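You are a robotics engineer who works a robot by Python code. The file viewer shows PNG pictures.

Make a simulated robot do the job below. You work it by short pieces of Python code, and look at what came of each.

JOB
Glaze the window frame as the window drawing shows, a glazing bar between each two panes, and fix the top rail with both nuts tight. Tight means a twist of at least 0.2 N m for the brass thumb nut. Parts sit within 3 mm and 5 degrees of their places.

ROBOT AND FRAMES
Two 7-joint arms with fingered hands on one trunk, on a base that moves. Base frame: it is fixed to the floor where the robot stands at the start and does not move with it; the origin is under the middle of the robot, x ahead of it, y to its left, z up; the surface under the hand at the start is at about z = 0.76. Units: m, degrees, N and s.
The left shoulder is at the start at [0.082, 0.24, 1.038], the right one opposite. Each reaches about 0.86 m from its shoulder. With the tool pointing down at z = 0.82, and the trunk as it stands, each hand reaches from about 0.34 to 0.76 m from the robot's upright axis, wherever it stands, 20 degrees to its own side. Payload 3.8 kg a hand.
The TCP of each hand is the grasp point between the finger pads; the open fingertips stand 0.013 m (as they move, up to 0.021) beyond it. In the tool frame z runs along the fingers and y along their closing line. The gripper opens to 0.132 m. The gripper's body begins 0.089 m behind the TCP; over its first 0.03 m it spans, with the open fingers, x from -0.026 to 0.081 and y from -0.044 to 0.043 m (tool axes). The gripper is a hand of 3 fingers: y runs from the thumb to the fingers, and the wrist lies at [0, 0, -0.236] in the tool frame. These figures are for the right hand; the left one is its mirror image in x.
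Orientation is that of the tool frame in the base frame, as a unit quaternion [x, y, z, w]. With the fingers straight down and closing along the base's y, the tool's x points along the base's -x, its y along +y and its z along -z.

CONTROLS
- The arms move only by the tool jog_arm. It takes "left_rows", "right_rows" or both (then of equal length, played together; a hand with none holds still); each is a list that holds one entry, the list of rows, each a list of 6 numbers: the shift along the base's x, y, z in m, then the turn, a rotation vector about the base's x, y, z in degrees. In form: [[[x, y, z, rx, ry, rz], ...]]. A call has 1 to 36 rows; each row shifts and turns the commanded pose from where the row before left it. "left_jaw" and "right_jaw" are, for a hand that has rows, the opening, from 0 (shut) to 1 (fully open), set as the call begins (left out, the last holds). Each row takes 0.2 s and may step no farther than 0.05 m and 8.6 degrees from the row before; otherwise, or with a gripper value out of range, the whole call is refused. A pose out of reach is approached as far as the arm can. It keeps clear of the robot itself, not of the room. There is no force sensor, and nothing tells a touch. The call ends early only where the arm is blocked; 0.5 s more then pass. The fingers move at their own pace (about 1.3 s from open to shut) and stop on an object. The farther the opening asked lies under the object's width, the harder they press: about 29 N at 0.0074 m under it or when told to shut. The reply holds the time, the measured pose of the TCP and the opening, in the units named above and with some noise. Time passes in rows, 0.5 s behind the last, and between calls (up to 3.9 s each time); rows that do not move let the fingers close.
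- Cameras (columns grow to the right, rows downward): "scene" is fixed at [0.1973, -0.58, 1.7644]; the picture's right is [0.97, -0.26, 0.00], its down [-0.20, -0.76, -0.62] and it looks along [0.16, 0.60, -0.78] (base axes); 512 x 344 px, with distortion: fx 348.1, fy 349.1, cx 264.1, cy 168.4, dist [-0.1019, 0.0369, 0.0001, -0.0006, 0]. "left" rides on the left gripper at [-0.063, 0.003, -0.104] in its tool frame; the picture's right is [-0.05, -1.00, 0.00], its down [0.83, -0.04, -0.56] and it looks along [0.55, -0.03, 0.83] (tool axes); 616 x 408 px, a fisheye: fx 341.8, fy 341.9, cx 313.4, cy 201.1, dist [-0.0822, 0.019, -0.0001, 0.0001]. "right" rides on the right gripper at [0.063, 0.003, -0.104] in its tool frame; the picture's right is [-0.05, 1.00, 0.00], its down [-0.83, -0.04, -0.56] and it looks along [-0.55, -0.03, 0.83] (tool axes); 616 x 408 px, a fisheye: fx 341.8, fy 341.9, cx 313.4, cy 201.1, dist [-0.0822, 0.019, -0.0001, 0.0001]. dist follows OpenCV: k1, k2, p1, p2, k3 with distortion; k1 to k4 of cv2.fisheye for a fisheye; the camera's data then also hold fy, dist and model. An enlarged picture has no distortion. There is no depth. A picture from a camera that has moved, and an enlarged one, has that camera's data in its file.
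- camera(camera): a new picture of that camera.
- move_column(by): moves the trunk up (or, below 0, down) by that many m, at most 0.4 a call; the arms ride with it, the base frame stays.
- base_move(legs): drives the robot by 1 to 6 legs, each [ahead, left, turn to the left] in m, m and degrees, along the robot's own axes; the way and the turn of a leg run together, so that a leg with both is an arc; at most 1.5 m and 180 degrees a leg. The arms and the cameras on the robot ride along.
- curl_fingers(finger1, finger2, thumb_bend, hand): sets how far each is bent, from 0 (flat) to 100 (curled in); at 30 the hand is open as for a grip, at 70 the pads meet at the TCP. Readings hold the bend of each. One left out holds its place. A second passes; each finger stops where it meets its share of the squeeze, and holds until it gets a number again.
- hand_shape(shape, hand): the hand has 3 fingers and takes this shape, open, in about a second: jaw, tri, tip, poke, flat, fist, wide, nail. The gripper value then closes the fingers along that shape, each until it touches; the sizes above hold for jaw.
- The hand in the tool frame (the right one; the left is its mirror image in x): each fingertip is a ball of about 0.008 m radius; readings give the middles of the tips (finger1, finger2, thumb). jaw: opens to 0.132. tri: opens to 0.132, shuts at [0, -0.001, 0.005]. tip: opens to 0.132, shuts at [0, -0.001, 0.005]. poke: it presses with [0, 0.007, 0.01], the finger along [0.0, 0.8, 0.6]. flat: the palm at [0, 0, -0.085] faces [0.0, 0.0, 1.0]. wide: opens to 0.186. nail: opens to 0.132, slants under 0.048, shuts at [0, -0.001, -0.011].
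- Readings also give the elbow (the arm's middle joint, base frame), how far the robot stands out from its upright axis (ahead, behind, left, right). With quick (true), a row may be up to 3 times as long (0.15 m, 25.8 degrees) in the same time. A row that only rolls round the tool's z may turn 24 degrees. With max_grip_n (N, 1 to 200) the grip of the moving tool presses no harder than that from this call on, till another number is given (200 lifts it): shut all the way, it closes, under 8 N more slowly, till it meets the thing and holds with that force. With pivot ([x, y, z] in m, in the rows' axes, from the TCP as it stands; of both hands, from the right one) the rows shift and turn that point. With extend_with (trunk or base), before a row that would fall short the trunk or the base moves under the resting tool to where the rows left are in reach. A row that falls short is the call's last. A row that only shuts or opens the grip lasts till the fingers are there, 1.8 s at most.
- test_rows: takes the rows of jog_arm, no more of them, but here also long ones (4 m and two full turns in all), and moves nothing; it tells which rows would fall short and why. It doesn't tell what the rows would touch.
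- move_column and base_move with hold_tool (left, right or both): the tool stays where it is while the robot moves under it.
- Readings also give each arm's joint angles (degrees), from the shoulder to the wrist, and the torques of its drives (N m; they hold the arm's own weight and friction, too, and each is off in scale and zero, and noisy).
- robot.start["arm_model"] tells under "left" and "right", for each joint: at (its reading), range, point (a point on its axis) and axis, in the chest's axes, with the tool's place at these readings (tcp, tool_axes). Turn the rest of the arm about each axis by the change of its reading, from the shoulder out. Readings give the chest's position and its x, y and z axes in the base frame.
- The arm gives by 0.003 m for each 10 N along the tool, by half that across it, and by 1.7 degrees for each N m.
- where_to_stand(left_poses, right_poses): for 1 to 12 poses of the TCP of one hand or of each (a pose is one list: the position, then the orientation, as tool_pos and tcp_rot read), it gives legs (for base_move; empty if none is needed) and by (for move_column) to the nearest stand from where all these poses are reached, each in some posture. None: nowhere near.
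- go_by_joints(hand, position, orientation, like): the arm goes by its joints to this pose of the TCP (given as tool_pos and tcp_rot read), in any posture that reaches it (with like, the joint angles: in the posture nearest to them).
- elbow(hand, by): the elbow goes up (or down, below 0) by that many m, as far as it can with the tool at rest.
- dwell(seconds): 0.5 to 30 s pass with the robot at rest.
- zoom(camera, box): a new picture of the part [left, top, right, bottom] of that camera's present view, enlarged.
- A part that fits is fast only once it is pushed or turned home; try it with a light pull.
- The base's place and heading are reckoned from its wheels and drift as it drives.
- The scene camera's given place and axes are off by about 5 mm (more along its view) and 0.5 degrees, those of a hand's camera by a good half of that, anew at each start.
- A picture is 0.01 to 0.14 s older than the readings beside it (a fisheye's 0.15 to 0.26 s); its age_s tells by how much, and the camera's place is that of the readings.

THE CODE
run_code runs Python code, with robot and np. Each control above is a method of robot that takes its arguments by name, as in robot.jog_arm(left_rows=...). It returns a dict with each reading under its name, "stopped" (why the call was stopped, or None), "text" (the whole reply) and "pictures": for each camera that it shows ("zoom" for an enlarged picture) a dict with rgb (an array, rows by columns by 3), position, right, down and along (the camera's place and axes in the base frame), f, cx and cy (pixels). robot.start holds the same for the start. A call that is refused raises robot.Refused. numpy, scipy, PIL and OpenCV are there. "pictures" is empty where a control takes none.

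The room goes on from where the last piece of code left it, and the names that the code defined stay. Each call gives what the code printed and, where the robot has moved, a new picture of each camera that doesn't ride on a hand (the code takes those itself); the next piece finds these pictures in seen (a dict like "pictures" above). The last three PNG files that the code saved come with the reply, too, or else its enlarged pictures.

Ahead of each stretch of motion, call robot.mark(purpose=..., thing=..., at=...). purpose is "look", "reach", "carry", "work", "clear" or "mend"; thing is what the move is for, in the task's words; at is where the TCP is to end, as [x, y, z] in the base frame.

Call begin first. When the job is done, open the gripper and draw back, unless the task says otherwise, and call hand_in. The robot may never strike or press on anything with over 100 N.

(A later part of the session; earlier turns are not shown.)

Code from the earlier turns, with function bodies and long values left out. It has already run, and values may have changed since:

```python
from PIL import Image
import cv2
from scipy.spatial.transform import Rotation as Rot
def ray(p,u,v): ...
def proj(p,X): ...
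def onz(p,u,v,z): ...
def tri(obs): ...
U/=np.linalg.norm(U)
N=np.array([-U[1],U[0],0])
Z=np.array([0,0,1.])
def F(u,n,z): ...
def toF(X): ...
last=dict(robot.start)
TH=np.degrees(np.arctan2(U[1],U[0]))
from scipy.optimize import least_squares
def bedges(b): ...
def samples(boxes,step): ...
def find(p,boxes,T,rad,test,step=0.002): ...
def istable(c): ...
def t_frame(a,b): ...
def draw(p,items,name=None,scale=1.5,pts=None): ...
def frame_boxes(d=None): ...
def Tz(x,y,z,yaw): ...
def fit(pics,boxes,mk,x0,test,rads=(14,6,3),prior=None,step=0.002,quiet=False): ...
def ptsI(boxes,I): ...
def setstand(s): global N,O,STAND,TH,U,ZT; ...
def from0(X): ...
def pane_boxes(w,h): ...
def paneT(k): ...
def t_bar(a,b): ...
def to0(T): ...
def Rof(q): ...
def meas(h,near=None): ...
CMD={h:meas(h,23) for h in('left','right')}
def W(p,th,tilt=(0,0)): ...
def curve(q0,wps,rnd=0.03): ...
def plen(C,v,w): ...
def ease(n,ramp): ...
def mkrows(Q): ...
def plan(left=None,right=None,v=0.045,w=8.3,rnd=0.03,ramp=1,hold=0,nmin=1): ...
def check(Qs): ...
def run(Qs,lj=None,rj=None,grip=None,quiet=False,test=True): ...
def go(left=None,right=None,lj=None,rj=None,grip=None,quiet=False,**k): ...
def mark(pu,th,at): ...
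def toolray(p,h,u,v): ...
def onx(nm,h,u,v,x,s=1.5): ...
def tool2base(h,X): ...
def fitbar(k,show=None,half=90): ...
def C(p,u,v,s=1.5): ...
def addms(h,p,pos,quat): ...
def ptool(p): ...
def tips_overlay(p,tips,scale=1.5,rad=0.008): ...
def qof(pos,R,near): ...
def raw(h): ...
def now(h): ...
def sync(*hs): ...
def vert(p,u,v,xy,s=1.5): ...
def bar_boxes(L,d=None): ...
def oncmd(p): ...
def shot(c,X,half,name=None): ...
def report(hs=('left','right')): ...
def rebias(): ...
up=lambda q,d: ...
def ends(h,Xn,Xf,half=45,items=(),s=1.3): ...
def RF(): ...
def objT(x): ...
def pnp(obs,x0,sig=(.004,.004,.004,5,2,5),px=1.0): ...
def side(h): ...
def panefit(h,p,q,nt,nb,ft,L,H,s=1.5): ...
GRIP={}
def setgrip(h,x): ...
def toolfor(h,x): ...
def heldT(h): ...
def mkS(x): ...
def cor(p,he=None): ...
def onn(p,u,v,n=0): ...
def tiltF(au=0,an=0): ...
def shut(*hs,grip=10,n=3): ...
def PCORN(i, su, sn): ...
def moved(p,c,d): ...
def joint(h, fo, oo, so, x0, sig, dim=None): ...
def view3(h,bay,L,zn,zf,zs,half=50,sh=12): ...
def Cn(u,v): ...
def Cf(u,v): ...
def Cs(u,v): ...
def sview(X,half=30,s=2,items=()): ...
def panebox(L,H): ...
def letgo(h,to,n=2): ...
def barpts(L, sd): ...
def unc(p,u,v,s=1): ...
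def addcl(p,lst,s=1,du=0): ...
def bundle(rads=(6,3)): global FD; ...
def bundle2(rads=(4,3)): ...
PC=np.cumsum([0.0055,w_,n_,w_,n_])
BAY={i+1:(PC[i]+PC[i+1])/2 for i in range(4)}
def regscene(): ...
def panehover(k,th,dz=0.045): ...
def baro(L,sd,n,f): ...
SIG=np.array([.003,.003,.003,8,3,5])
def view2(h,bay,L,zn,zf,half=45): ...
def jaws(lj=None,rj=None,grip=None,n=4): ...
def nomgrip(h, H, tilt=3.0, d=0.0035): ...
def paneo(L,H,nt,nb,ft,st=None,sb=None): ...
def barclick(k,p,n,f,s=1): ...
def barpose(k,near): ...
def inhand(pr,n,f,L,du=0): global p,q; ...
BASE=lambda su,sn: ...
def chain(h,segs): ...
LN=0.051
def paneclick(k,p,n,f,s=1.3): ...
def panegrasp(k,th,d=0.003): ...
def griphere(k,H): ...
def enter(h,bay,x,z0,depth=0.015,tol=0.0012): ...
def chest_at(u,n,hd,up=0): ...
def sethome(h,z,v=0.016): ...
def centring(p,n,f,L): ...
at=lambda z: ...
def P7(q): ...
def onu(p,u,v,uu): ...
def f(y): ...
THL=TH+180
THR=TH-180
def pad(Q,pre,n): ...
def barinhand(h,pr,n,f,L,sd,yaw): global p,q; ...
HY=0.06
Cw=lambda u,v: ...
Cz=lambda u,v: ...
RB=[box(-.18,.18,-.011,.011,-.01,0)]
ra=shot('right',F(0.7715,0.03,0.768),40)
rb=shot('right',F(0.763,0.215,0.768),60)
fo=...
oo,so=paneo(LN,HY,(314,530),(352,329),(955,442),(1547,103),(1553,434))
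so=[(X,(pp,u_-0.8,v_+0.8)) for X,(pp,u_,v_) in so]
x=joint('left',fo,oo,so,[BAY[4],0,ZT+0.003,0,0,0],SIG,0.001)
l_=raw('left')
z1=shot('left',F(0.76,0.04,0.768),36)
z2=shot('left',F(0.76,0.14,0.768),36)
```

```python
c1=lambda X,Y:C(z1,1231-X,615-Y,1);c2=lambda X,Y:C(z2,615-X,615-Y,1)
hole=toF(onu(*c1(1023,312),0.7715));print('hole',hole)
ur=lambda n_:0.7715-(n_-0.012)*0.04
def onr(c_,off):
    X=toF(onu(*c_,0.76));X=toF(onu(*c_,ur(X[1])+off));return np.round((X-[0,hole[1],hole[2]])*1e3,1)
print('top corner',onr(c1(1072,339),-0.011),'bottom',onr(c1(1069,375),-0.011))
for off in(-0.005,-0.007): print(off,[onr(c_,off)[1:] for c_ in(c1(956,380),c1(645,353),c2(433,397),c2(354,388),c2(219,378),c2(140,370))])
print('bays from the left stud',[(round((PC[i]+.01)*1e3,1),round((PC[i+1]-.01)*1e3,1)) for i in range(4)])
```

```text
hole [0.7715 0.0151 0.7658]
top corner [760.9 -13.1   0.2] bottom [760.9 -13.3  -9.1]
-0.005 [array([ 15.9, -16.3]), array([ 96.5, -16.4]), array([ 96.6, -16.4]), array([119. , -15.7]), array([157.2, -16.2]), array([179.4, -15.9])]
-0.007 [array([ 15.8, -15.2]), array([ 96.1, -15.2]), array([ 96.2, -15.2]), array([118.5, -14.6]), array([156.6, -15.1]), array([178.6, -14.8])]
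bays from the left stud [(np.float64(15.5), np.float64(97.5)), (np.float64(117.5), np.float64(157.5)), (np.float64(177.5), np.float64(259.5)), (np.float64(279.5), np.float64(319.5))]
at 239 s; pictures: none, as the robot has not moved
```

```python
n2r=shot('right',F(0.4466,0.055,0.768),22);n1r=shot('right',F(0.238,-0.128,0.768),22);n1l=shot('left',F(0.238,-0.128,0.768),35)
Image.fromarray(np.hstack([n2r['rgb'],n1r['rgb'],n1l['rgb']])).save('o.png')
print([toF(cor(x)['position']) for x in(n2r,n1l)])
```

```text
[array([0.7678, 0.2473, 0.9287]), array([0.2349, 0.0037, 1.0468])]
at 239 s; pictures: o.png
```

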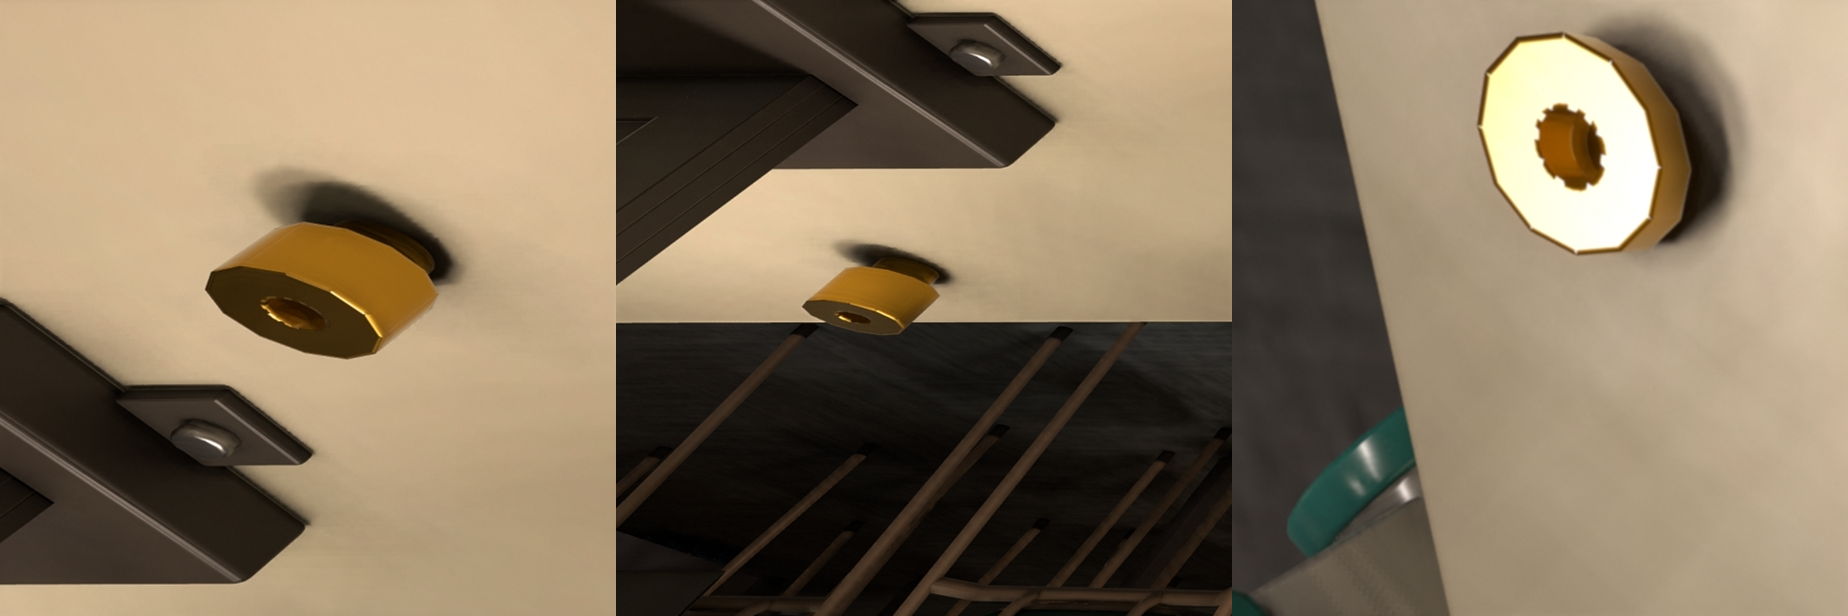

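```python
X1,e=tri([C(n1l,1569-1232,145,1),C(n1r,852-616,317,1)]);print(toF(X1),e)
for zz in(0.774,0.776):
    V=np.array([toF(onz(*C(n1l,a-1232,b,1),zz)) for a,b in((1517,38),(1565,33),(1614,58),(1647,108),(1660,168),(1652,221),(1622,251),(1577,253),(1529,228),(1494,181),(1479,127),(1487,73))])
    cc=V.mean(0);print(zz,cc,np.linalg.norm(V-cc,axis=1).mean()*2,np.round(np.degrees(np.arctan2(*(V-cc)[:,[1,0]].T))%30,1))
    print(' nut2',toF(onz(*C(n2r,294,313,1),zz)))
    for tp,bt in(((206,288),None),((383,338),(437,291)),((213,269),(275,227))):
        T_=onz(*C(n2r,*tp,1),zz);r_=np.linalg.norm(T_-onz(*C(n2r,294,313,1),zz))
        if bt:
            o,d=ray(*C(n2r,*bt,1));s_=least_squares(lambda h:proj(cor(n2r),T_-h[0]*Z)-bt,[0.01]);print('  r',r_,'head',s_.x,s_.fun)
T_=onz(*C(n2r,294,313,1),0.775)
circ=lambda c,r,z:np.array([c+[r*np.cos(a),r*np.sin(a),z] for a in np.arange(0,6.28,0.3)])
draw(n2r,[],'o',1.5,pts=np.vstack([circ(T_,0.0135,0),circ(T_,0.0135,-0.011),circ(T_,0.009,-0.017)]))
```

```text
[ 0.2356 -0.1252  0.7733] [1.8, 1.8]
0.774 [ 0.235 -0.123  0.774] 0.025180643454942725 [23.4 22.3 22.3 23.5 22.3 21.9 23.5 23.3 21.5 21.6 23.4 23. ]
 nut2 [0.4421 0.0547 0.774 ]
  r 0.013214500032612594 head [0.01] [2.1892 2.7819]
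  r 0.013031876335228428 head [0.0096] [-0.0292 -0.0431]
0.776 [ 0.235  -0.1221  0.776 ] 0.024996035985808712 [23.4 22.3 22.3 23.5 22.3 21.9 23.5 23.3 21.5 21.6 23.4 23. ]
 nut2 [0.4463 0.0572 0.776 ]
  r 0.013043656300377408 head [0.0099] [2.1892 2.7819]
  r 0.012863393654412384 head [0.0095] [-0.0292 -0.0431]
at 239 s; pictures: o.png
```

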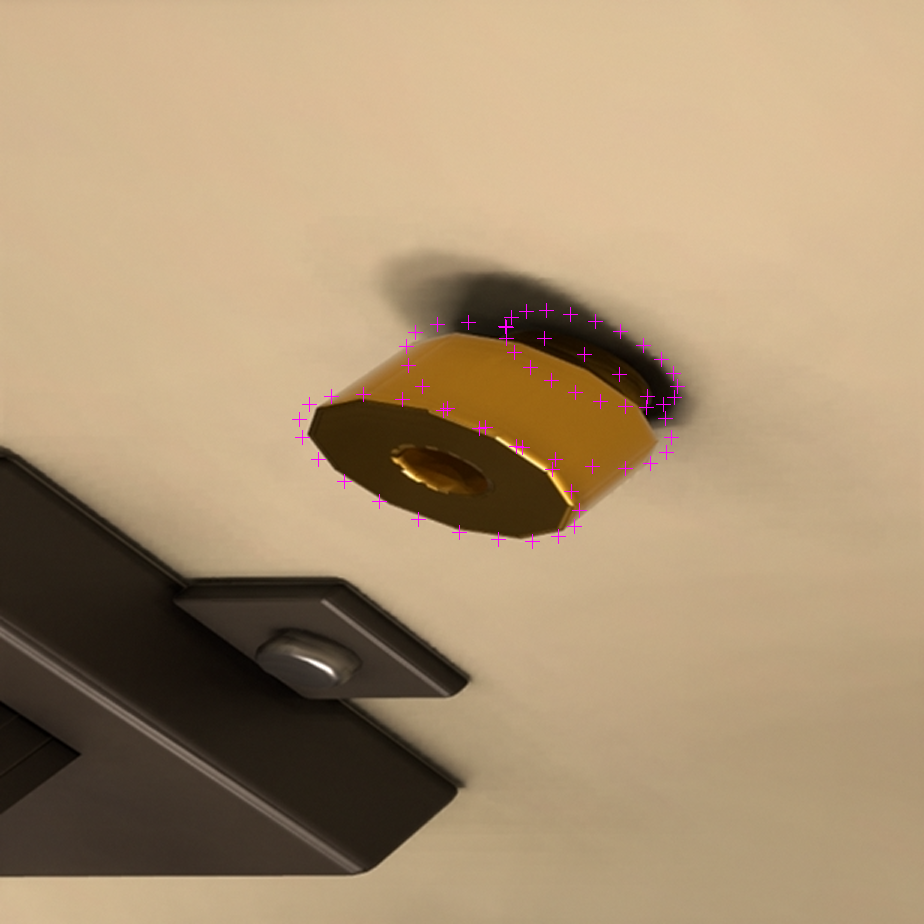

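```python
NUT={1:np.array([0.235,-0.123,0.774]),2:np.array([0.443,0.055,0.774])}
RAIL=np.r_[F(0.76415,0.17985,0.774),TH+90+2.46];thR=RAIL[3]-180
gR=W([*RAIL[:2],0.7758],thR);gR[:3]+=Rof(gR).apply([0,0.0004,0])
cl=CMD['left'].copy();hl=W(F(*NUT[1])+0.045*Z,150)
Ql=plan(left=[up(cl,0.045),W(F(0.25,-0.118,0.985),135),hl],rnd=[0.02,0.035],hold=2)['left']
Qr=chain('right',[([up(gR,0.012)],dict(v=0.015)),([gR],dict(v=0.005,ramp=0,hold=2))])['right']
n=max(len(Qr),len(Ql));Q={'left':pad(Ql,0,n),'right':pad(Qr,0,n)}
print(np.round([toF(x[:3]) for x in Q['left']],3));print(check(Q))
mark('clear','narrow yellow pane',up(cl,0.045))
jaws(lj=0.040,n=2)
mark('reach','top rail',gR)
run(Q)
pl=shot('left',F(*NUT[1]),70);b=oncmd(raw('right'))
Rr=Rot.from_euler('z',RAIL[3],degrees=True).as_matrix()
im=draw(b,[(RB,(Rr,RAIL[:3]),(255,0,0))],None,1.51)
Image.fromarray(np.hstack([draw(pl,[],None,1,pts=circ(F(*NUT[1]),0.013,0)),im[:616]])).save('o.png')
```

```text
[[ 0.299  0.     0.943]
 [ 0.299  0.     0.963]
 [ 0.29  -0.021  0.987]
 [ 0.275 -0.058  0.987]
 [ 0.26  -0.095  0.985]
 [ 0.248 -0.118  0.959]
 [ 0.244 -0.12   0.919]
 [ 0.24  -0.121  0.879]
 [ 0.237 -0.122  0.839]
 [ 0.235 -0.123  0.819]
 [ 0.235 -0.123  0.819]
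 [ 0.235 -0.123  0.819]]
every row is in reach
open 0.0394 0.0355
left cmd F [ 235. -123.  819.] err [ 0.8  0.3 -1.7  0.1  0.1  0.5] open 0.0398 q [115  54 -99 134 -97  68 110] elb [-0.02 -0.23  1.17]
right cmd F [764.5 179.9 775.8] err [-0.2  0.5 -1.  -0.2  0.1  0.4] open 0.0359 q [ 109  122 -125  118  -91   52  -44] elb [0.92 0.   1.2 ]
at 243 s; pictures: scene, o.png
```

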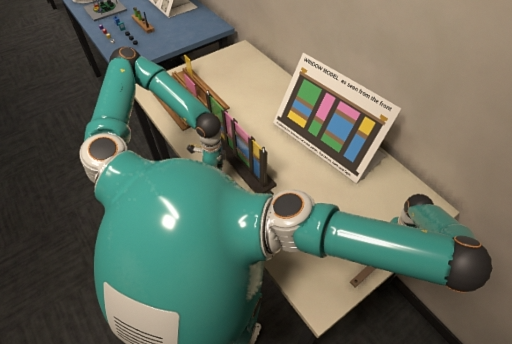

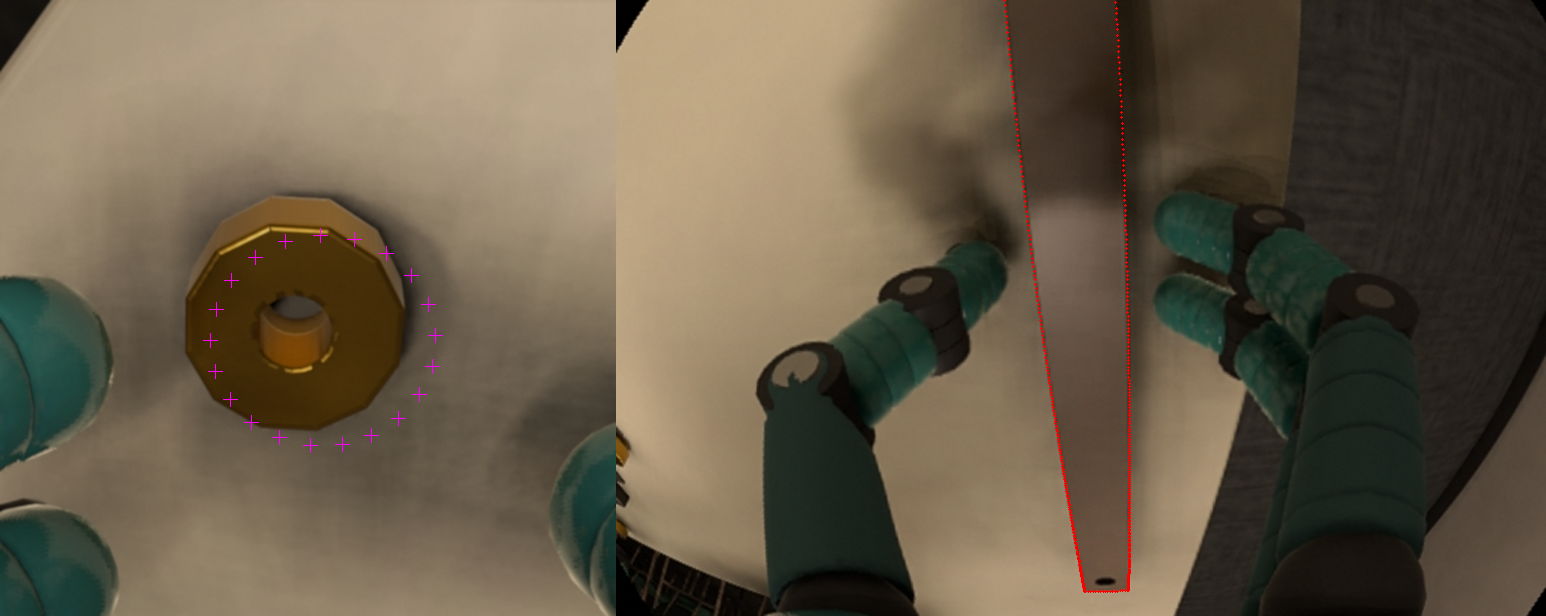

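```python
NUT[1]=toF(onz(*C(pl,296,329,1),0.7745));print(NUT[1])
gl=W(F(*NUT[1][:2],0.7762),150);gl[:3]-=Rof(gl).apply([0,0.0008,0])
mark('reach','brass thumb nut',gl)
run(chain('left',[([up(gl,0.012)],dict(v=0.015)),([gl],dict(v=0.005,ramp=0,hold=2))]))
pl=shot('left',F(*NUT[1]),100)
Image.fromarray(draw(pl,[],None,1,pts=circ(F(*NUT[1]),0.013,0))).save('o.png')
```

```text
[ 0.2354 -0.1267  0.7745]
left cmd F [ 234.9 -126.1  776.2] err [ 0.2 -0.9 -0.3  0.1 -0.   0.4] open 0.0398 q [ 109   51 -102  132 -105   67  112] elb [-0.02 -0.23  1.14]
at 245 s; pictures: scene, o.png
```

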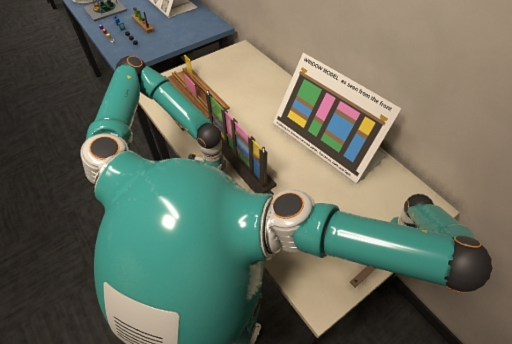

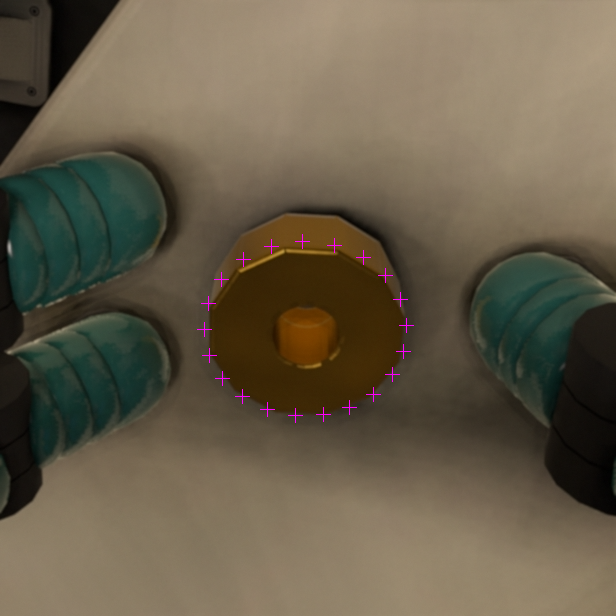

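```python
mark('reach','top rail',CMD['right'])
jaws(lj=0.0,rj=0.0,grip=20,n=5)
pl=shot('left',F(*NUT[1]),100)
ra=shot('right',F(0.7715,0.02,0.774),28);rb=shot('right',F(0.763,0.205,0.774),85)
Image.fromarray(np.hstack([draw(pl,[],None,1,pts=circ(F(*NUT[1]),0.013,0)),ra['rgb'],rb['rgb']])).save('o.png');report()
print(last['left_fingertips'],last['right_fingertips'])
```

```text
open 0.0157 0.0192
left cmd F [ 234.9 -126.1  776.2] err [ 0.3 -0.7 -0.   0.1  0.   0.4] open 0.0157 q [ 110   51 -102  132 -105   67  112] elb [-0.02 -0.23  1.14]
right cmd F [764.5 179.9 775.8] err [-0.   0.3 -1.2 -0.1 -0.   0.4] open 0.0192 q [ 109  122 -125  118  -91   52  -44] elb [0.92 0.   1.2 ]
[[-0.0121, 0.014, 0.0051], [0.0122, 0.0171, 0.0049], [0.0004, -0.0174, 0.004]] [[0.0122, 0.0157, 0.005], [-0.0127, 0.0161, 0.0057], [0.0003, -0.0182, 0.0029]]
at 247 s; pictures: scene, o.png
```

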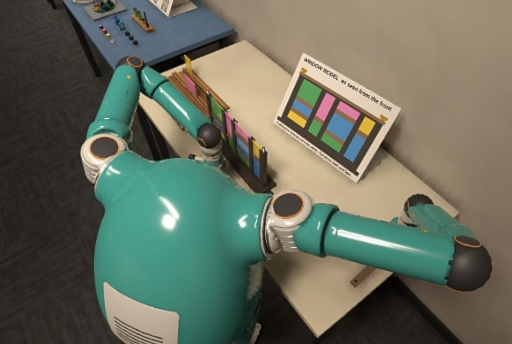

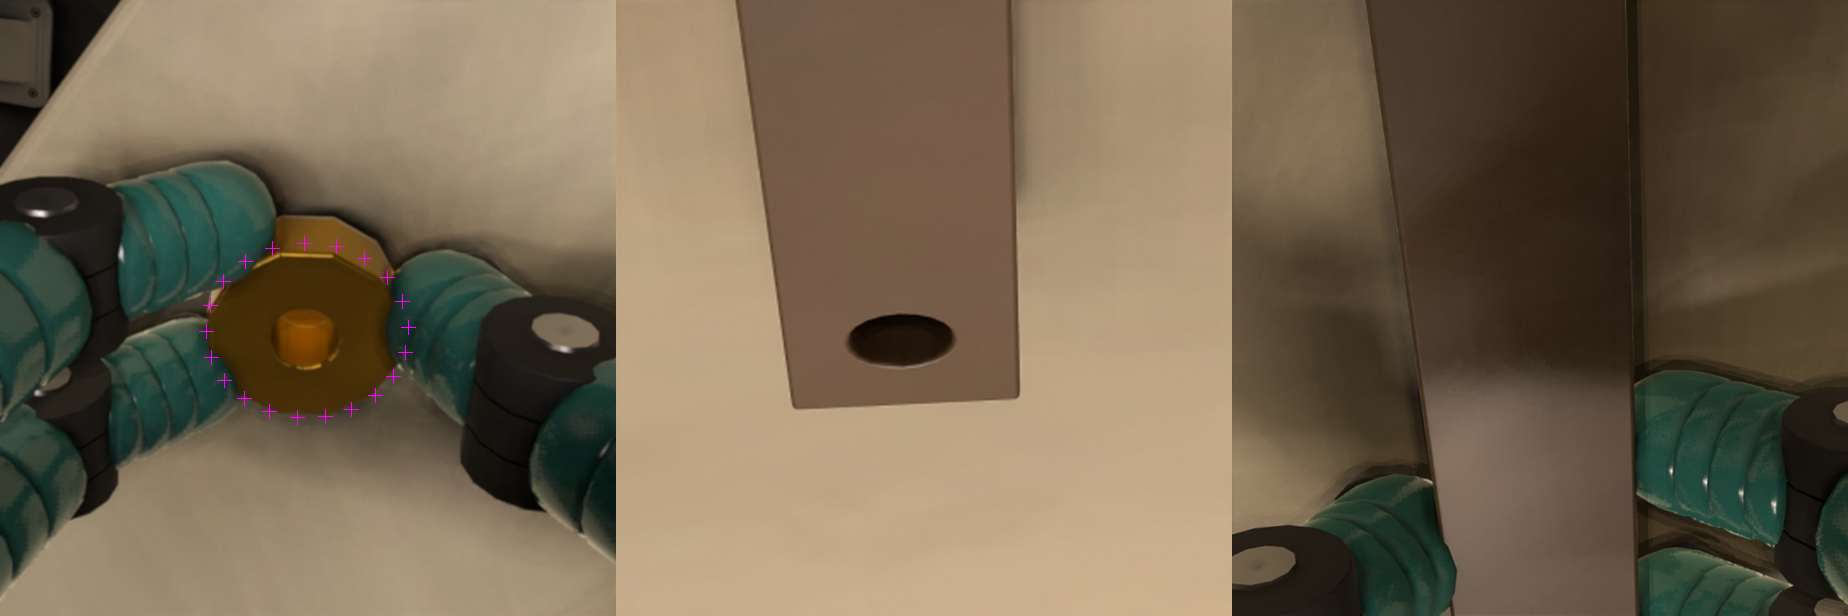

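```python
RT=0.0098
g_=lambda p_,u,v:toF(onz(*C(p_,u,v,1),0.774))
hole=g_(ra,901-616,340);e1=(g_(rb,1367-1232,0)+g_(rb,1629-1232,0))/2;print(hole,e1,np.linalg.norm(g_(rb,1367-1232,0)-g_(rb,1629-1232,0)),np.linalg.norm(g_(ra,794-616,409)-g_(ra,1020-616,398)))
dirn=(e1-hole)/np.linalg.norm(e1-hole);yaw=np.degrees(np.arctan2(dirn[1],dirn[0]));cen=hole+0.1675*dirn;print(yaw,cen)
cen=np.array([cen[0],(cen[1]+0.17985)/2,0.774-RT])
setgrip('right',np.r_[cen,0,0,yaw])
hr=toolfor('right',[0.1675,0,0.974,0,0,0]);print(hr,THR)
c=CMD['right'].copy();cl=CMD['left'].copy()
wl=W(F(-0.085,-0.003,1.005),THL)
Qr=plan(right=[up(c,0.06),W(F(0.60,0.10,1.0),-195),np.r_[F(0.26,0.012,1.012),hr[3]+3,hr[4:]],np.r_[hr[:2],1.005,hr[3:]],hr],rnd=[0.03,0.1,0.05,0.012],v=0.04,w=7,ramp=2,hold=2)['right']
Ql=plan(left=[up(cl,0.10),W(F(0.16,-0.11,1.0),140),wl],rnd=[0.04,0.08],hold=2)['left']
n=len(Qr);Q={'right':Qr,'left':pad(Ql,0,n)}
for a,b in zip(Q['right'],Q['left']):
    Rt=Rof(a).as_matrix();e_=a[:3]+Rt@(GRIP['right'][1]+GRIP['right'][0]@[-0.18,0,-0.006])
    print(np.round(toF(a[:3]),3),np.round(a[3]),'end',np.round(toF(e_),3),np.round(toF(b[:3]),3))
print(check(Q))
```

```text
[0.7713 0.011  0.774 ] [0.7617 0.2354 0.774 ] 0.022401036859258594 0.02215763953334206
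92.44701115215244 [0.7642 0.1784 0.774 ]
in hand [-0.7305 -0.4128 11.6   ]
[   0.3198    0.2604    0.9856 -247.8624    0.        0.    ] -247.87534757485898
[0.765 0.18  0.776] -155.0 end [ 0.772 -0.001  0.758] [ 0.235 -0.126  0.776]
[0.765 0.18  0.789] -155.0 end [ 0.772 -0.001  0.771] [ 0.235 -0.126  0.797]
[0.764 0.18  0.815] -156.0 end [ 0.771 -0.001  0.798] [ 0.235 -0.126  0.838]
[0.749 0.172 0.851] -159.0 end [ 0.745 -0.008  0.833] [ 0.228 -0.125  0.879]
[0.723 0.16  0.878] -165.0 end [ 0.698 -0.02   0.86 ] [ 0.211 -0.121  0.916]
[0.696 0.147 0.904] -172.0 end [ 0.652 -0.029  0.886] [ 0.188 -0.116  0.951]
[0.67  0.134 0.931] -178.0 end [ 0.606 -0.035  0.913] [ 0.159 -0.107  0.979]
[0.642 0.121 0.955] -185.0 end [ 0.56  -0.04   0.938] [ 0.124 -0.094  0.996]
[0.61  0.108 0.976] -191.0 end [ 0.51  -0.043  0.958] [ 0.086 -0.078  1.002]
[0.575 0.096 0.991] -198.0 end [ 0.46  -0.043  0.973] [ 0.048 -0.061  1.002]
[0.539 0.085 1.   ] -204.0 end [ 0.409 -0.041  0.982] [ 0.01  -0.045  1.003]
[0.501 0.074 1.004] -210.0 end [ 0.358 -0.037  0.986] [-0.028 -0.028  1.004]
[0.462 0.064 1.005] -215.0 end [ 0.31  -0.033  0.987] [-0.066 -0.011  1.005]
[0.424 0.054 1.006] -221.0 end [ 0.263 -0.027  0.989] [-0.085 -0.003  1.005]
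[0.385 0.044 1.008] -226.0 end [ 0.217 -0.021  0.99 ] [-0.085 -0.003  1.005]
[0.347 0.035 1.009] -232.0 end [ 0.173 -0.014  0.991] [-0.085 -0.003  1.005]
[0.309 0.025 1.01 ] -238.0 end [ 0.131 -0.007  0.993] [-0.085 -0.003  1.005]
[0.27  0.016 1.011] -243.0 end [ 0.09  -0.001  0.993] [-0.085 -0.003  1.005]
[0.231 0.008 1.01 ] -246.0 end [0.05  0.002 0.992] [-0.085 -0.003  1.005]
[0.192 0.003 1.007] -247.0 end [0.011 0.001 0.989] [-0.085 -0.003  1.005]
[ 0.169 -0.     0.999] -248.0 end [-0.012  0.     0.981] [-0.085 -0.003  1.005]
[ 0.168 -0.     0.986] -248.0 end [-0.013  0.     0.968] [-0.085 -0.003  1.005]
[ 0.168 -0.     0.986] -248.0 end [-0.013  0.     0.968] [-0.085 -0.003  1.005]
[ 0.168 -0.     0.986] -248.0 end [-0.013  0.     0.968] [-0.085 -0.003  1.005]
every row is in reach
at 247 s; pictures: scene
```

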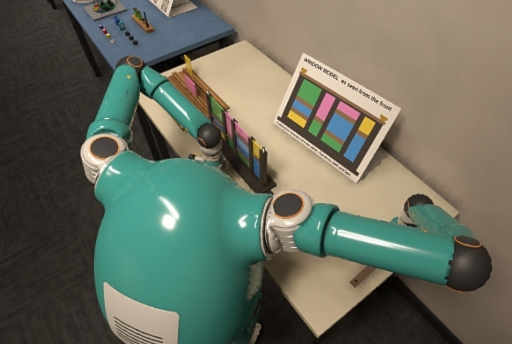

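```python
hr=up(hr,0.003)
Qr=plan(right=[up(c,0.06),W(F(0.60,0.10,1.0),-195),np.r_[F(0.26,0.012,1.012),hr[3]+3,hr[4:]],np.r_[hr[:2],1.005,hr[3:]],hr],rnd=[0.03,0.1,0.05,0.012],v=0.04,w=7,ramp=2,hold=2)['right']
Q={'right':Qr,'left':pad(Ql,0,len(Qr))}
mark('carry','top rail',hr)
run(Q)
def railview():
    global sL,sR,lL,rL
    z=toF(heldT('right')[1])[2]
    sL=shot('scene',F(0,0,z),9);sR=shot('scene',F(0.335,0,z),9);lL=shot('left',F(-0.003,0,z-0.003),42);rL=shot('right',F(0,0,z+0.006),28)
    f_=lambda s:cv2.resize(s['rgb'],None,fx=2,fy=2,interpolation=cv2.INTER_CUBIC)[38:654,204:820]
    Image.fromarray(np.vstack([np.hstack([f_(sL),f_(sR)]),np.hstack([lL['rgb'],rL['rgb']])])).save('o.png')
railview()
```

```text
right cmd F [168.2  -0.4 988.6] err [-0.5  0.8 -1.9  0.3  0.1 -0.3] open 0.0185 q [135  30 -90  82 -65  82 111] elb [0.45 0.08 1.25]
left cmd F [ -85.   -3. 1005.] err [ 1.   0.2  1.5  0.2  0.2 -0.1] open 0.0152 q [122  67 -89  71 -73  93  -4] elb [-0.04 -0.3   1.22]
at 252 s; pictures: scene, o.png
```

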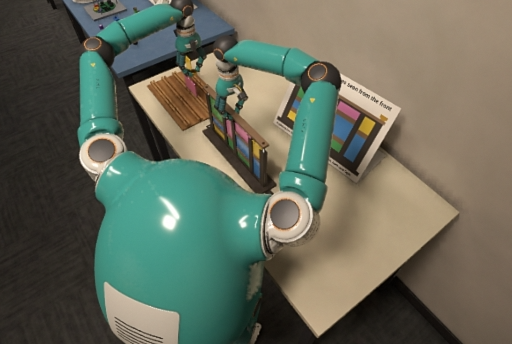

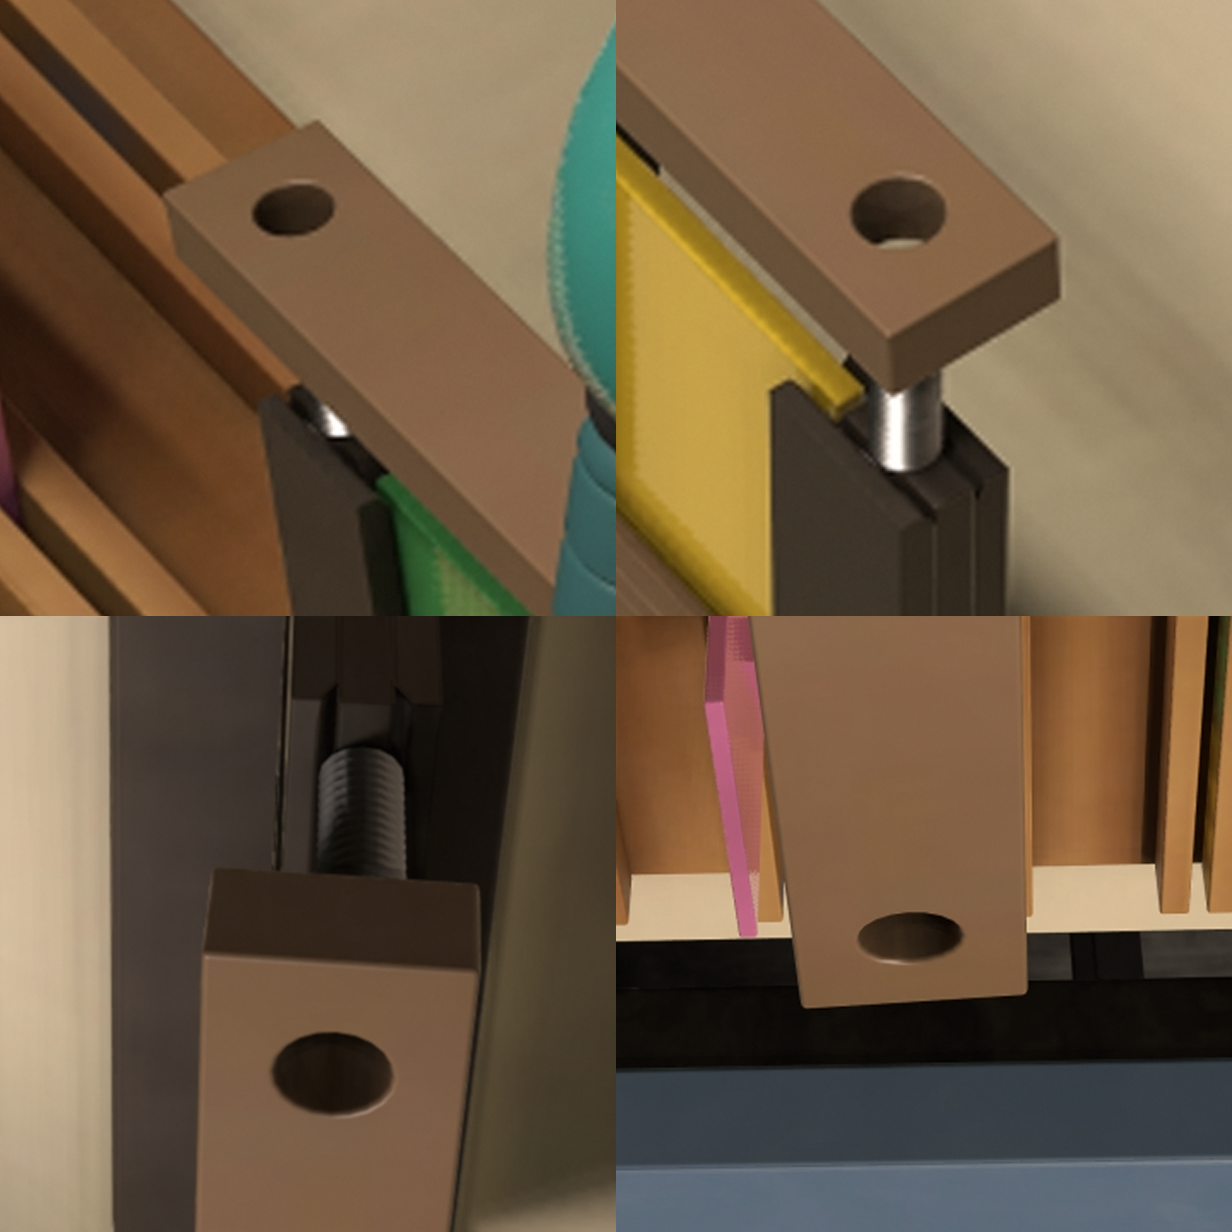

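```python
cL=lambda X,Y:C(sL,X+204,Y+38,2);cR=lambda X,Y:C(sR,X-616+204,Y+38,2);cl_=lambda X,Y:C(lL,X,Y-616,1)
def railfit(sLo,sLf,sRo,sRf,lo,lf,z0):
    # rail points: (kind,su,sn,top) ; frame points given as frame coords
    c=CMD['left'][:3].copy()
    def f(y):
        R,t=objT(y[:6]);hl_,hw,th=y[6:9];d=y[9:15];r=[]
        def pt(k):
            if k[0]=='h': return R@np.array([k[1]*0.1675,0,th])+t
            return R@np.array([k[1]*hl_,k[2]*hw,th*k[3]])+t
        for obs,fr,off in((sLo,sLf,y[15:17]),(sRo,sRf,y[17:19])):
            r+=[(proj(p,pt(k))+off-[u,v])/1.0 for k,(p,u,v) in obs]+[(proj(p,F(*X))+off-[u,v])/1.0 for X,(p,u,v) in fr]
        r+=[(proj(moved(p,c,d),pt(k))-[u,v])/1.2 for k,(p,u,v) in lo]+[(proj(moved(p,c,d),F(*X))-[u,v])/1.2 for X,(p,u,v) in lf]
        r+=[(y[6:9]-[.18,.011,.01])/.0005,d/np.array([.002,.002,.002,.2,.2,.2]),y[15:19]/3,[y[3]/2]]
        return np.concatenate(r)
    s_=least_squares(f,np.r_[0.1675,0,z0,0,0,0,.18,.011,.01,np.zeros(10)],x_scale='jac');y=s_.x;k=np.array([1e3,1e3,1e3,1,1,1])
    sd=np.sqrt(np.diag(np.linalg.inv(s_.jac.T@s_.jac)));R,t=objT(y[:6])
    print('rail',np.round(y[:6]*k,2),'+-',np.round(sd[:6]*k,2),'dims',y[6:9]*1e3,'\nleft off',np.round(np.r_[y[9:12]@U,y[9:12]@N,y[11],y[12:15]]*k,2),'scene off',y[15:19],'\nres',np.round(s_.fun,1))
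    print('holes (underside)',[np.round(toF(R@np.array([s*0.1675,0,0])+t)*1e3,2) for s in(-1,1)]);return y[:6]
x=railfit([(('h',-1),cL(294,208)),(('c',-1,-1,1),cL(164,192)),(('c',-1,1,1),cL(318,121))],[(PCORN(1,-1,-1),cL(260,405)),(PCORN(1,1,-1),cL(359,510))],
 [(('h',1),cR(898,211)),(('c',1,-1,1),cR(888,337)),(('c',1,1,1),cR(1058,238)),(('c',1,1,0),cR(1061,297)),(('c',1,-1,0),cR(892,391))],[(PCORN(5,-1,-1),cR(770,391)),(PCORN(5,1,-1),cR(902,532)),(PCORN(5,1,1),cR(1009,468))],
 [(('h',-1),cl_(333,1074)),(('c',-1,-1,0),cl_(214,870)),(('c',-1,1,0),cl_(479,885)),(('c',-1,-1,1),cl_(203,955)),(('c',-1,1,1),cl_(478,972))],[(PCORN(1,-1,-1),cl_(290,697)),(PCORN(1,-1,1),cl_(443,705))],0.977)
```

```text
rail [168.92  -1.95 978.61   2.07  -0.96   0.08] +- [0.22 0.15 0.25 0.31 0.08 0.05] dims [180.1941  10.7798   9.3386] 
left off [ 0.9  -2.6   0.64 -0.07 -0.01 -0.05] scene off [ 1.4599  0.8694  1.1017 -0.1043] 
res [ 0.6  0.3  0.1  0.   0.2 -0.9 -0.9  0.5 -0.2 -0.   0.8  0.8  0.3 -1.2 -0.4 -0.8 -0.7 -0.3  0.   1.7 -0.3  0.2  0.3 -1.3 -0.1  1.   0.2  0.2 -0.6 -0.6 -1.3
  0.7  0.3 -0.4  1.  -0.1  0.1  0.9  0.3 -0.7  0.4 -0.4 -1.3 -1.  -0.9  0.3 -0.4 -0.1 -0.3  0.5  0.3  0.4 -0.   1. ]
holes (underside) [array([  1.45,  -2.12, 975.8 ]), array([336.4 ,  -1.78, 981.43])]
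at 252 s; pictures: none, as the robot has not moved
```

```python
x2=x.copy();x2[3]=1.7
setgrip('right',x2)
a=toolfor('right',[0.1675,-0.0004,0.9708,0,0,0])
mark('carry','top rail',a)
go(right=[a],v=0.004,ramp=0,hold=2)
railview()
```

```text
in hand [0.6906 1.5399 9.9861]
right cmd F [167.    1.4 980.7] err [ 0.3 -0.  -1.2 -0.1 -0.3 -0.3] open 0.0186 q [134  30 -90  82 -64  81 111] elb [0.45 0.09 1.24]
at 253 s; pictures: scene, o.png
```

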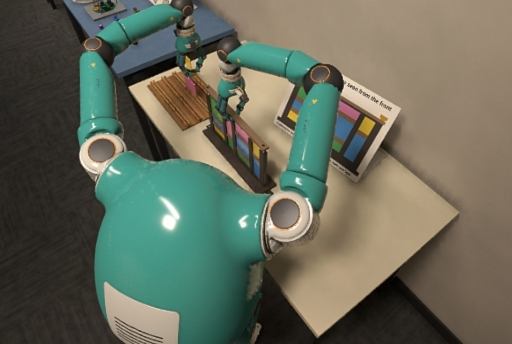

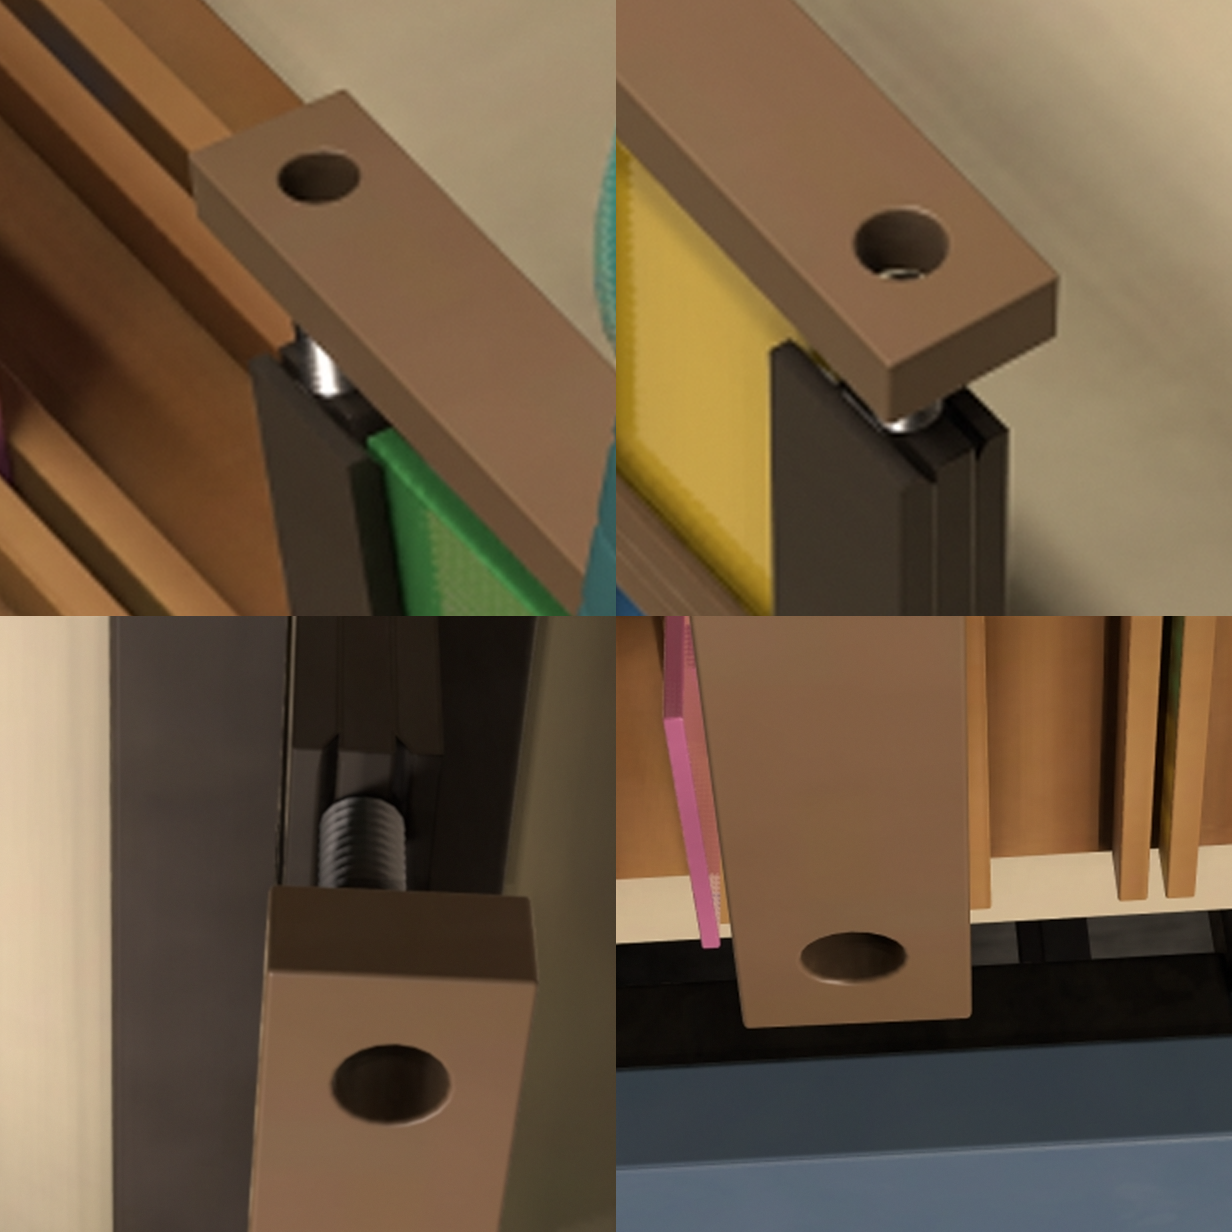

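```python
x=railfit([(('h',-1),cL(319,177)),(('c',-1,-1,1),cL(189,156)),(('c',-1,1,1),cL(345,89))],[(PCORN(1,-1,-1),cL(250,364)),(PCORN(1,1,-1),cL(350,468))],
 [(('h',1),cR(901,243)),(('c',1,-1,1),cR(889,366)),(('c',1,1,1),cR(1058,276)),(('c',1,1,0),cR(1056,334)),(('c',1,-1,0),cR(889,422))],[(PCORN(5,-1,-1),cR(770,350)),(PCORN(5,1,-1),cR(902,491)),(PCORN(5,1,1),cR(1009,429))],
 [(('h',-1),cl_(391,1083)),(('c',-1,-1,0),cl_(272,886)),(('c',-1,1,0),cl_(529,897)),(('c',-1,-1,1),cl_(268,971)),(('c',-1,1,1),cl_(538,981))],[(PCORN(1,-1,-1),cl_(292,747)),(PCORN(1,-1,1),cl_(444,755))],0.971)
```

```text
rail [168.25   0.3  970.68  -0.23   0.41  -0.61] +- [0.22 0.15 0.25 0.32 0.09 0.05] dims [180.1931  10.7439   9.312 ] 
left off [ 0.34 -2.85  1.05 -0.03 -0.07 -0.01] scene off [ 0.946   0.6976  1.1093 -0.4477] 
res [ 0.8  0.   0.5 -0.8 -0.1  0.  -0.8  0.3 -0.6  0.3  0.5  0.7  0.2 -0.6 -0.3 -0.8 -0.2 -0.2 -0.2  0.9 -0.3  0.6  0.3 -0.9 -0.1  0.4  0.2  0.1 -0.9 -0.1  0.1
 -0.   0.4 -0.6 -0.3  0.4 -0.1  0.9  0.6 -0.7  0.4 -0.5 -1.4 -1.3 -0.7  0.5 -0.2 -0.3 -0.   0.3  0.2  0.4 -0.1 -0.1]
holes (underside) [array([  0.76,   2.1 , 971.87]), array([335.73,  -1.5 , 969.49])]
at 253 s; pictures: none, as the robot has not moved
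```

```python
x2=x.copy();x2[3]=0;x2[4]=0.3
setgrip('right',x2)
a=toolfor('right',[0.1675,0,0.9704,0,0,0])
go(right=[a],v=0.004,ramp=0,hold=2)
railview()
```

```text
in hand [ 1.4367  0.839  10.0724]
right cmd F [166.2   1.1 980.5] err [-0.3 -0.2 -1.8 -0.2 -0.1 -0.1] open 0.0186 q [134  30 -90  82 -64  81 110] elb [0.45 0.09 1.24]
at 253 s; pictures: scene, o.png
```

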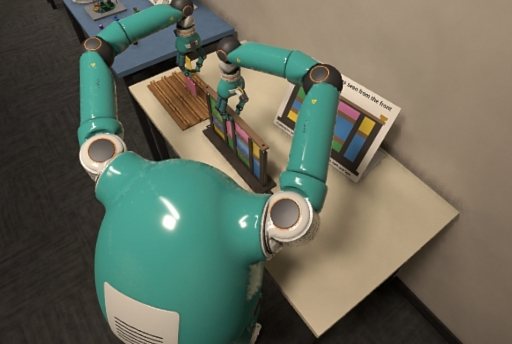

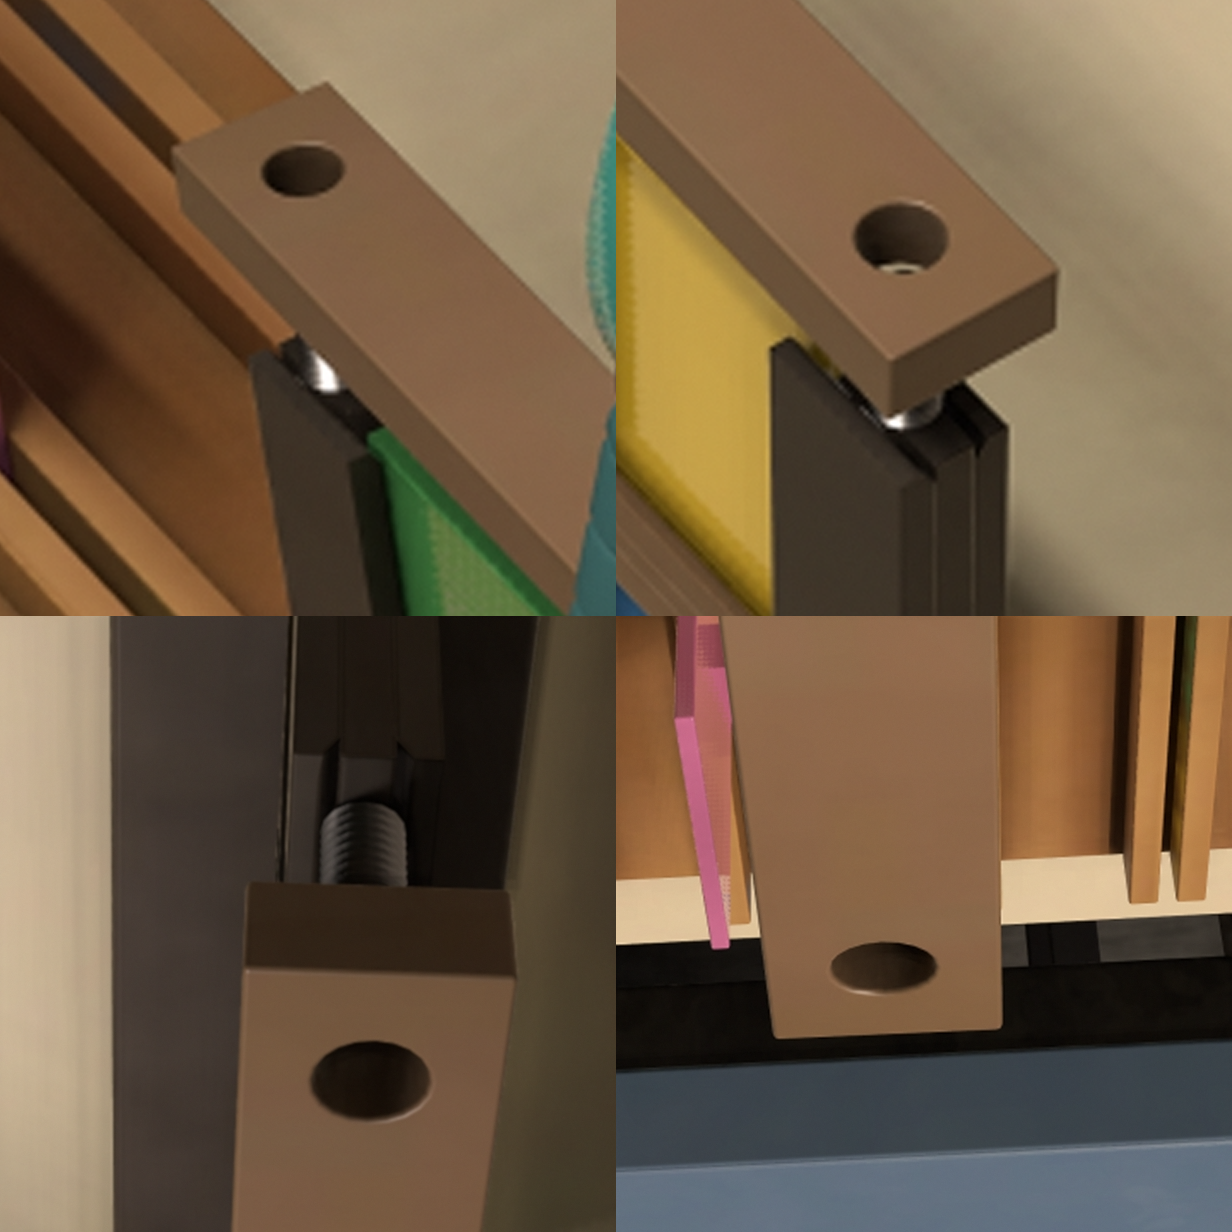

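```python
x=railfit([(('h',-1),cL(303,169)),(('c',-1,-1,1),cL(173,148)),(('c',-1,1,1),cL(329,82))],[(PCORN(1,-1,-1),cL(250,362)),(PCORN(1,1,-1),cL(350,466))],
 [(('h',1),cR(901,237)),(('c',1,-1,1),cR(889,360)),(('c',1,1,1),cR(1058,270)),(('c',1,1,0),cR(1056,328)),(('c',1,-1,0),cR(889,417))],[(PCORN(5,-1,-1),cR(770,348)),(PCORN(5,1,-1),cR(902,489)),(PCORN(5,1,1),cR(1009,427))],
 [(('h',-1),cl_(371,1080)),(('c',-1,-1,0),cl_(248,883)),(('c',-1,1,0),cl_(510,890)),(('c',-1,-1,1),cl_(245,968)),(('c',-1,1,1),cl_(517,977))],[(PCORN(1,-1,-1),cl_(294,753)),(PCORN(1,-1,1),cl_(445,760))],0.971)
```

```text
rail [166.85  -0.16 970.19  -0.68   0.7   -0.15] +- [0.22 0.15 0.25 0.31 0.09 0.05] dims [180.2139  10.8391   9.4456] 
left off [-0.23 -2.74  1.66 -0.05  0.09 -0.04] scene off [ 1.8709  1.056   1.116  -0.154 ] 
res [ 0.4  0.6 -0.5 -0.2 -0.6 -0.   0.2 -0.3  0.3 -0.2  0.4  0.7  0.4 -0.5  0.  -1.  -0.4 -0.  -0.4  0.8 -0.3  0.6  0.3 -0.9 -0.1  0.4  0.5  0.  -0.  -0.6 -0.6
  0.7  0.   0.2  0.5 -0.2 -0.7  0.2  0.3 -0.4  0.4 -0.3 -1.1 -1.3 -0.4  0.8 -0.3  0.4 -0.2  0.6  0.4  0.4 -0.1 -0.3]
holes (underside) [array([ -0.64,   0.3 , 972.25]), array([334.34,  -0.62, 968.14])]
at 253 s; pictures: none, as the robot has not moved
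```

```python
x2=x.copy();x2[0]=0.1671;x2[3]=-0.3;x2[4]=0.5;x2[5]=0
setgrip('right',x2)
a=toolfor('right',[0.1675,0,0.969,0,0,0]);b=toolfor('right',[0.1675,0,0.9585,0,0,0])
mark('carry','top rail',F(0.1675,0,0.961))
run(chain('right',[([a],dict(v=0.004,ramp=0)),([b],dict(v=0.003,ramp=0,hold=2))]))
railview()
```

```text
in hand [ 1.0376  0.9871 10.2874]
right cmd F [166.5   1.2 968.8] err [-0.1 -0.2 -2.3 -0.2  0.1 -0.2] open 0.0186 q [133  30 -91  82 -65  80 110] elb [0.45 0.09 1.24]
at 255 s; pictures: scene, o.png
```

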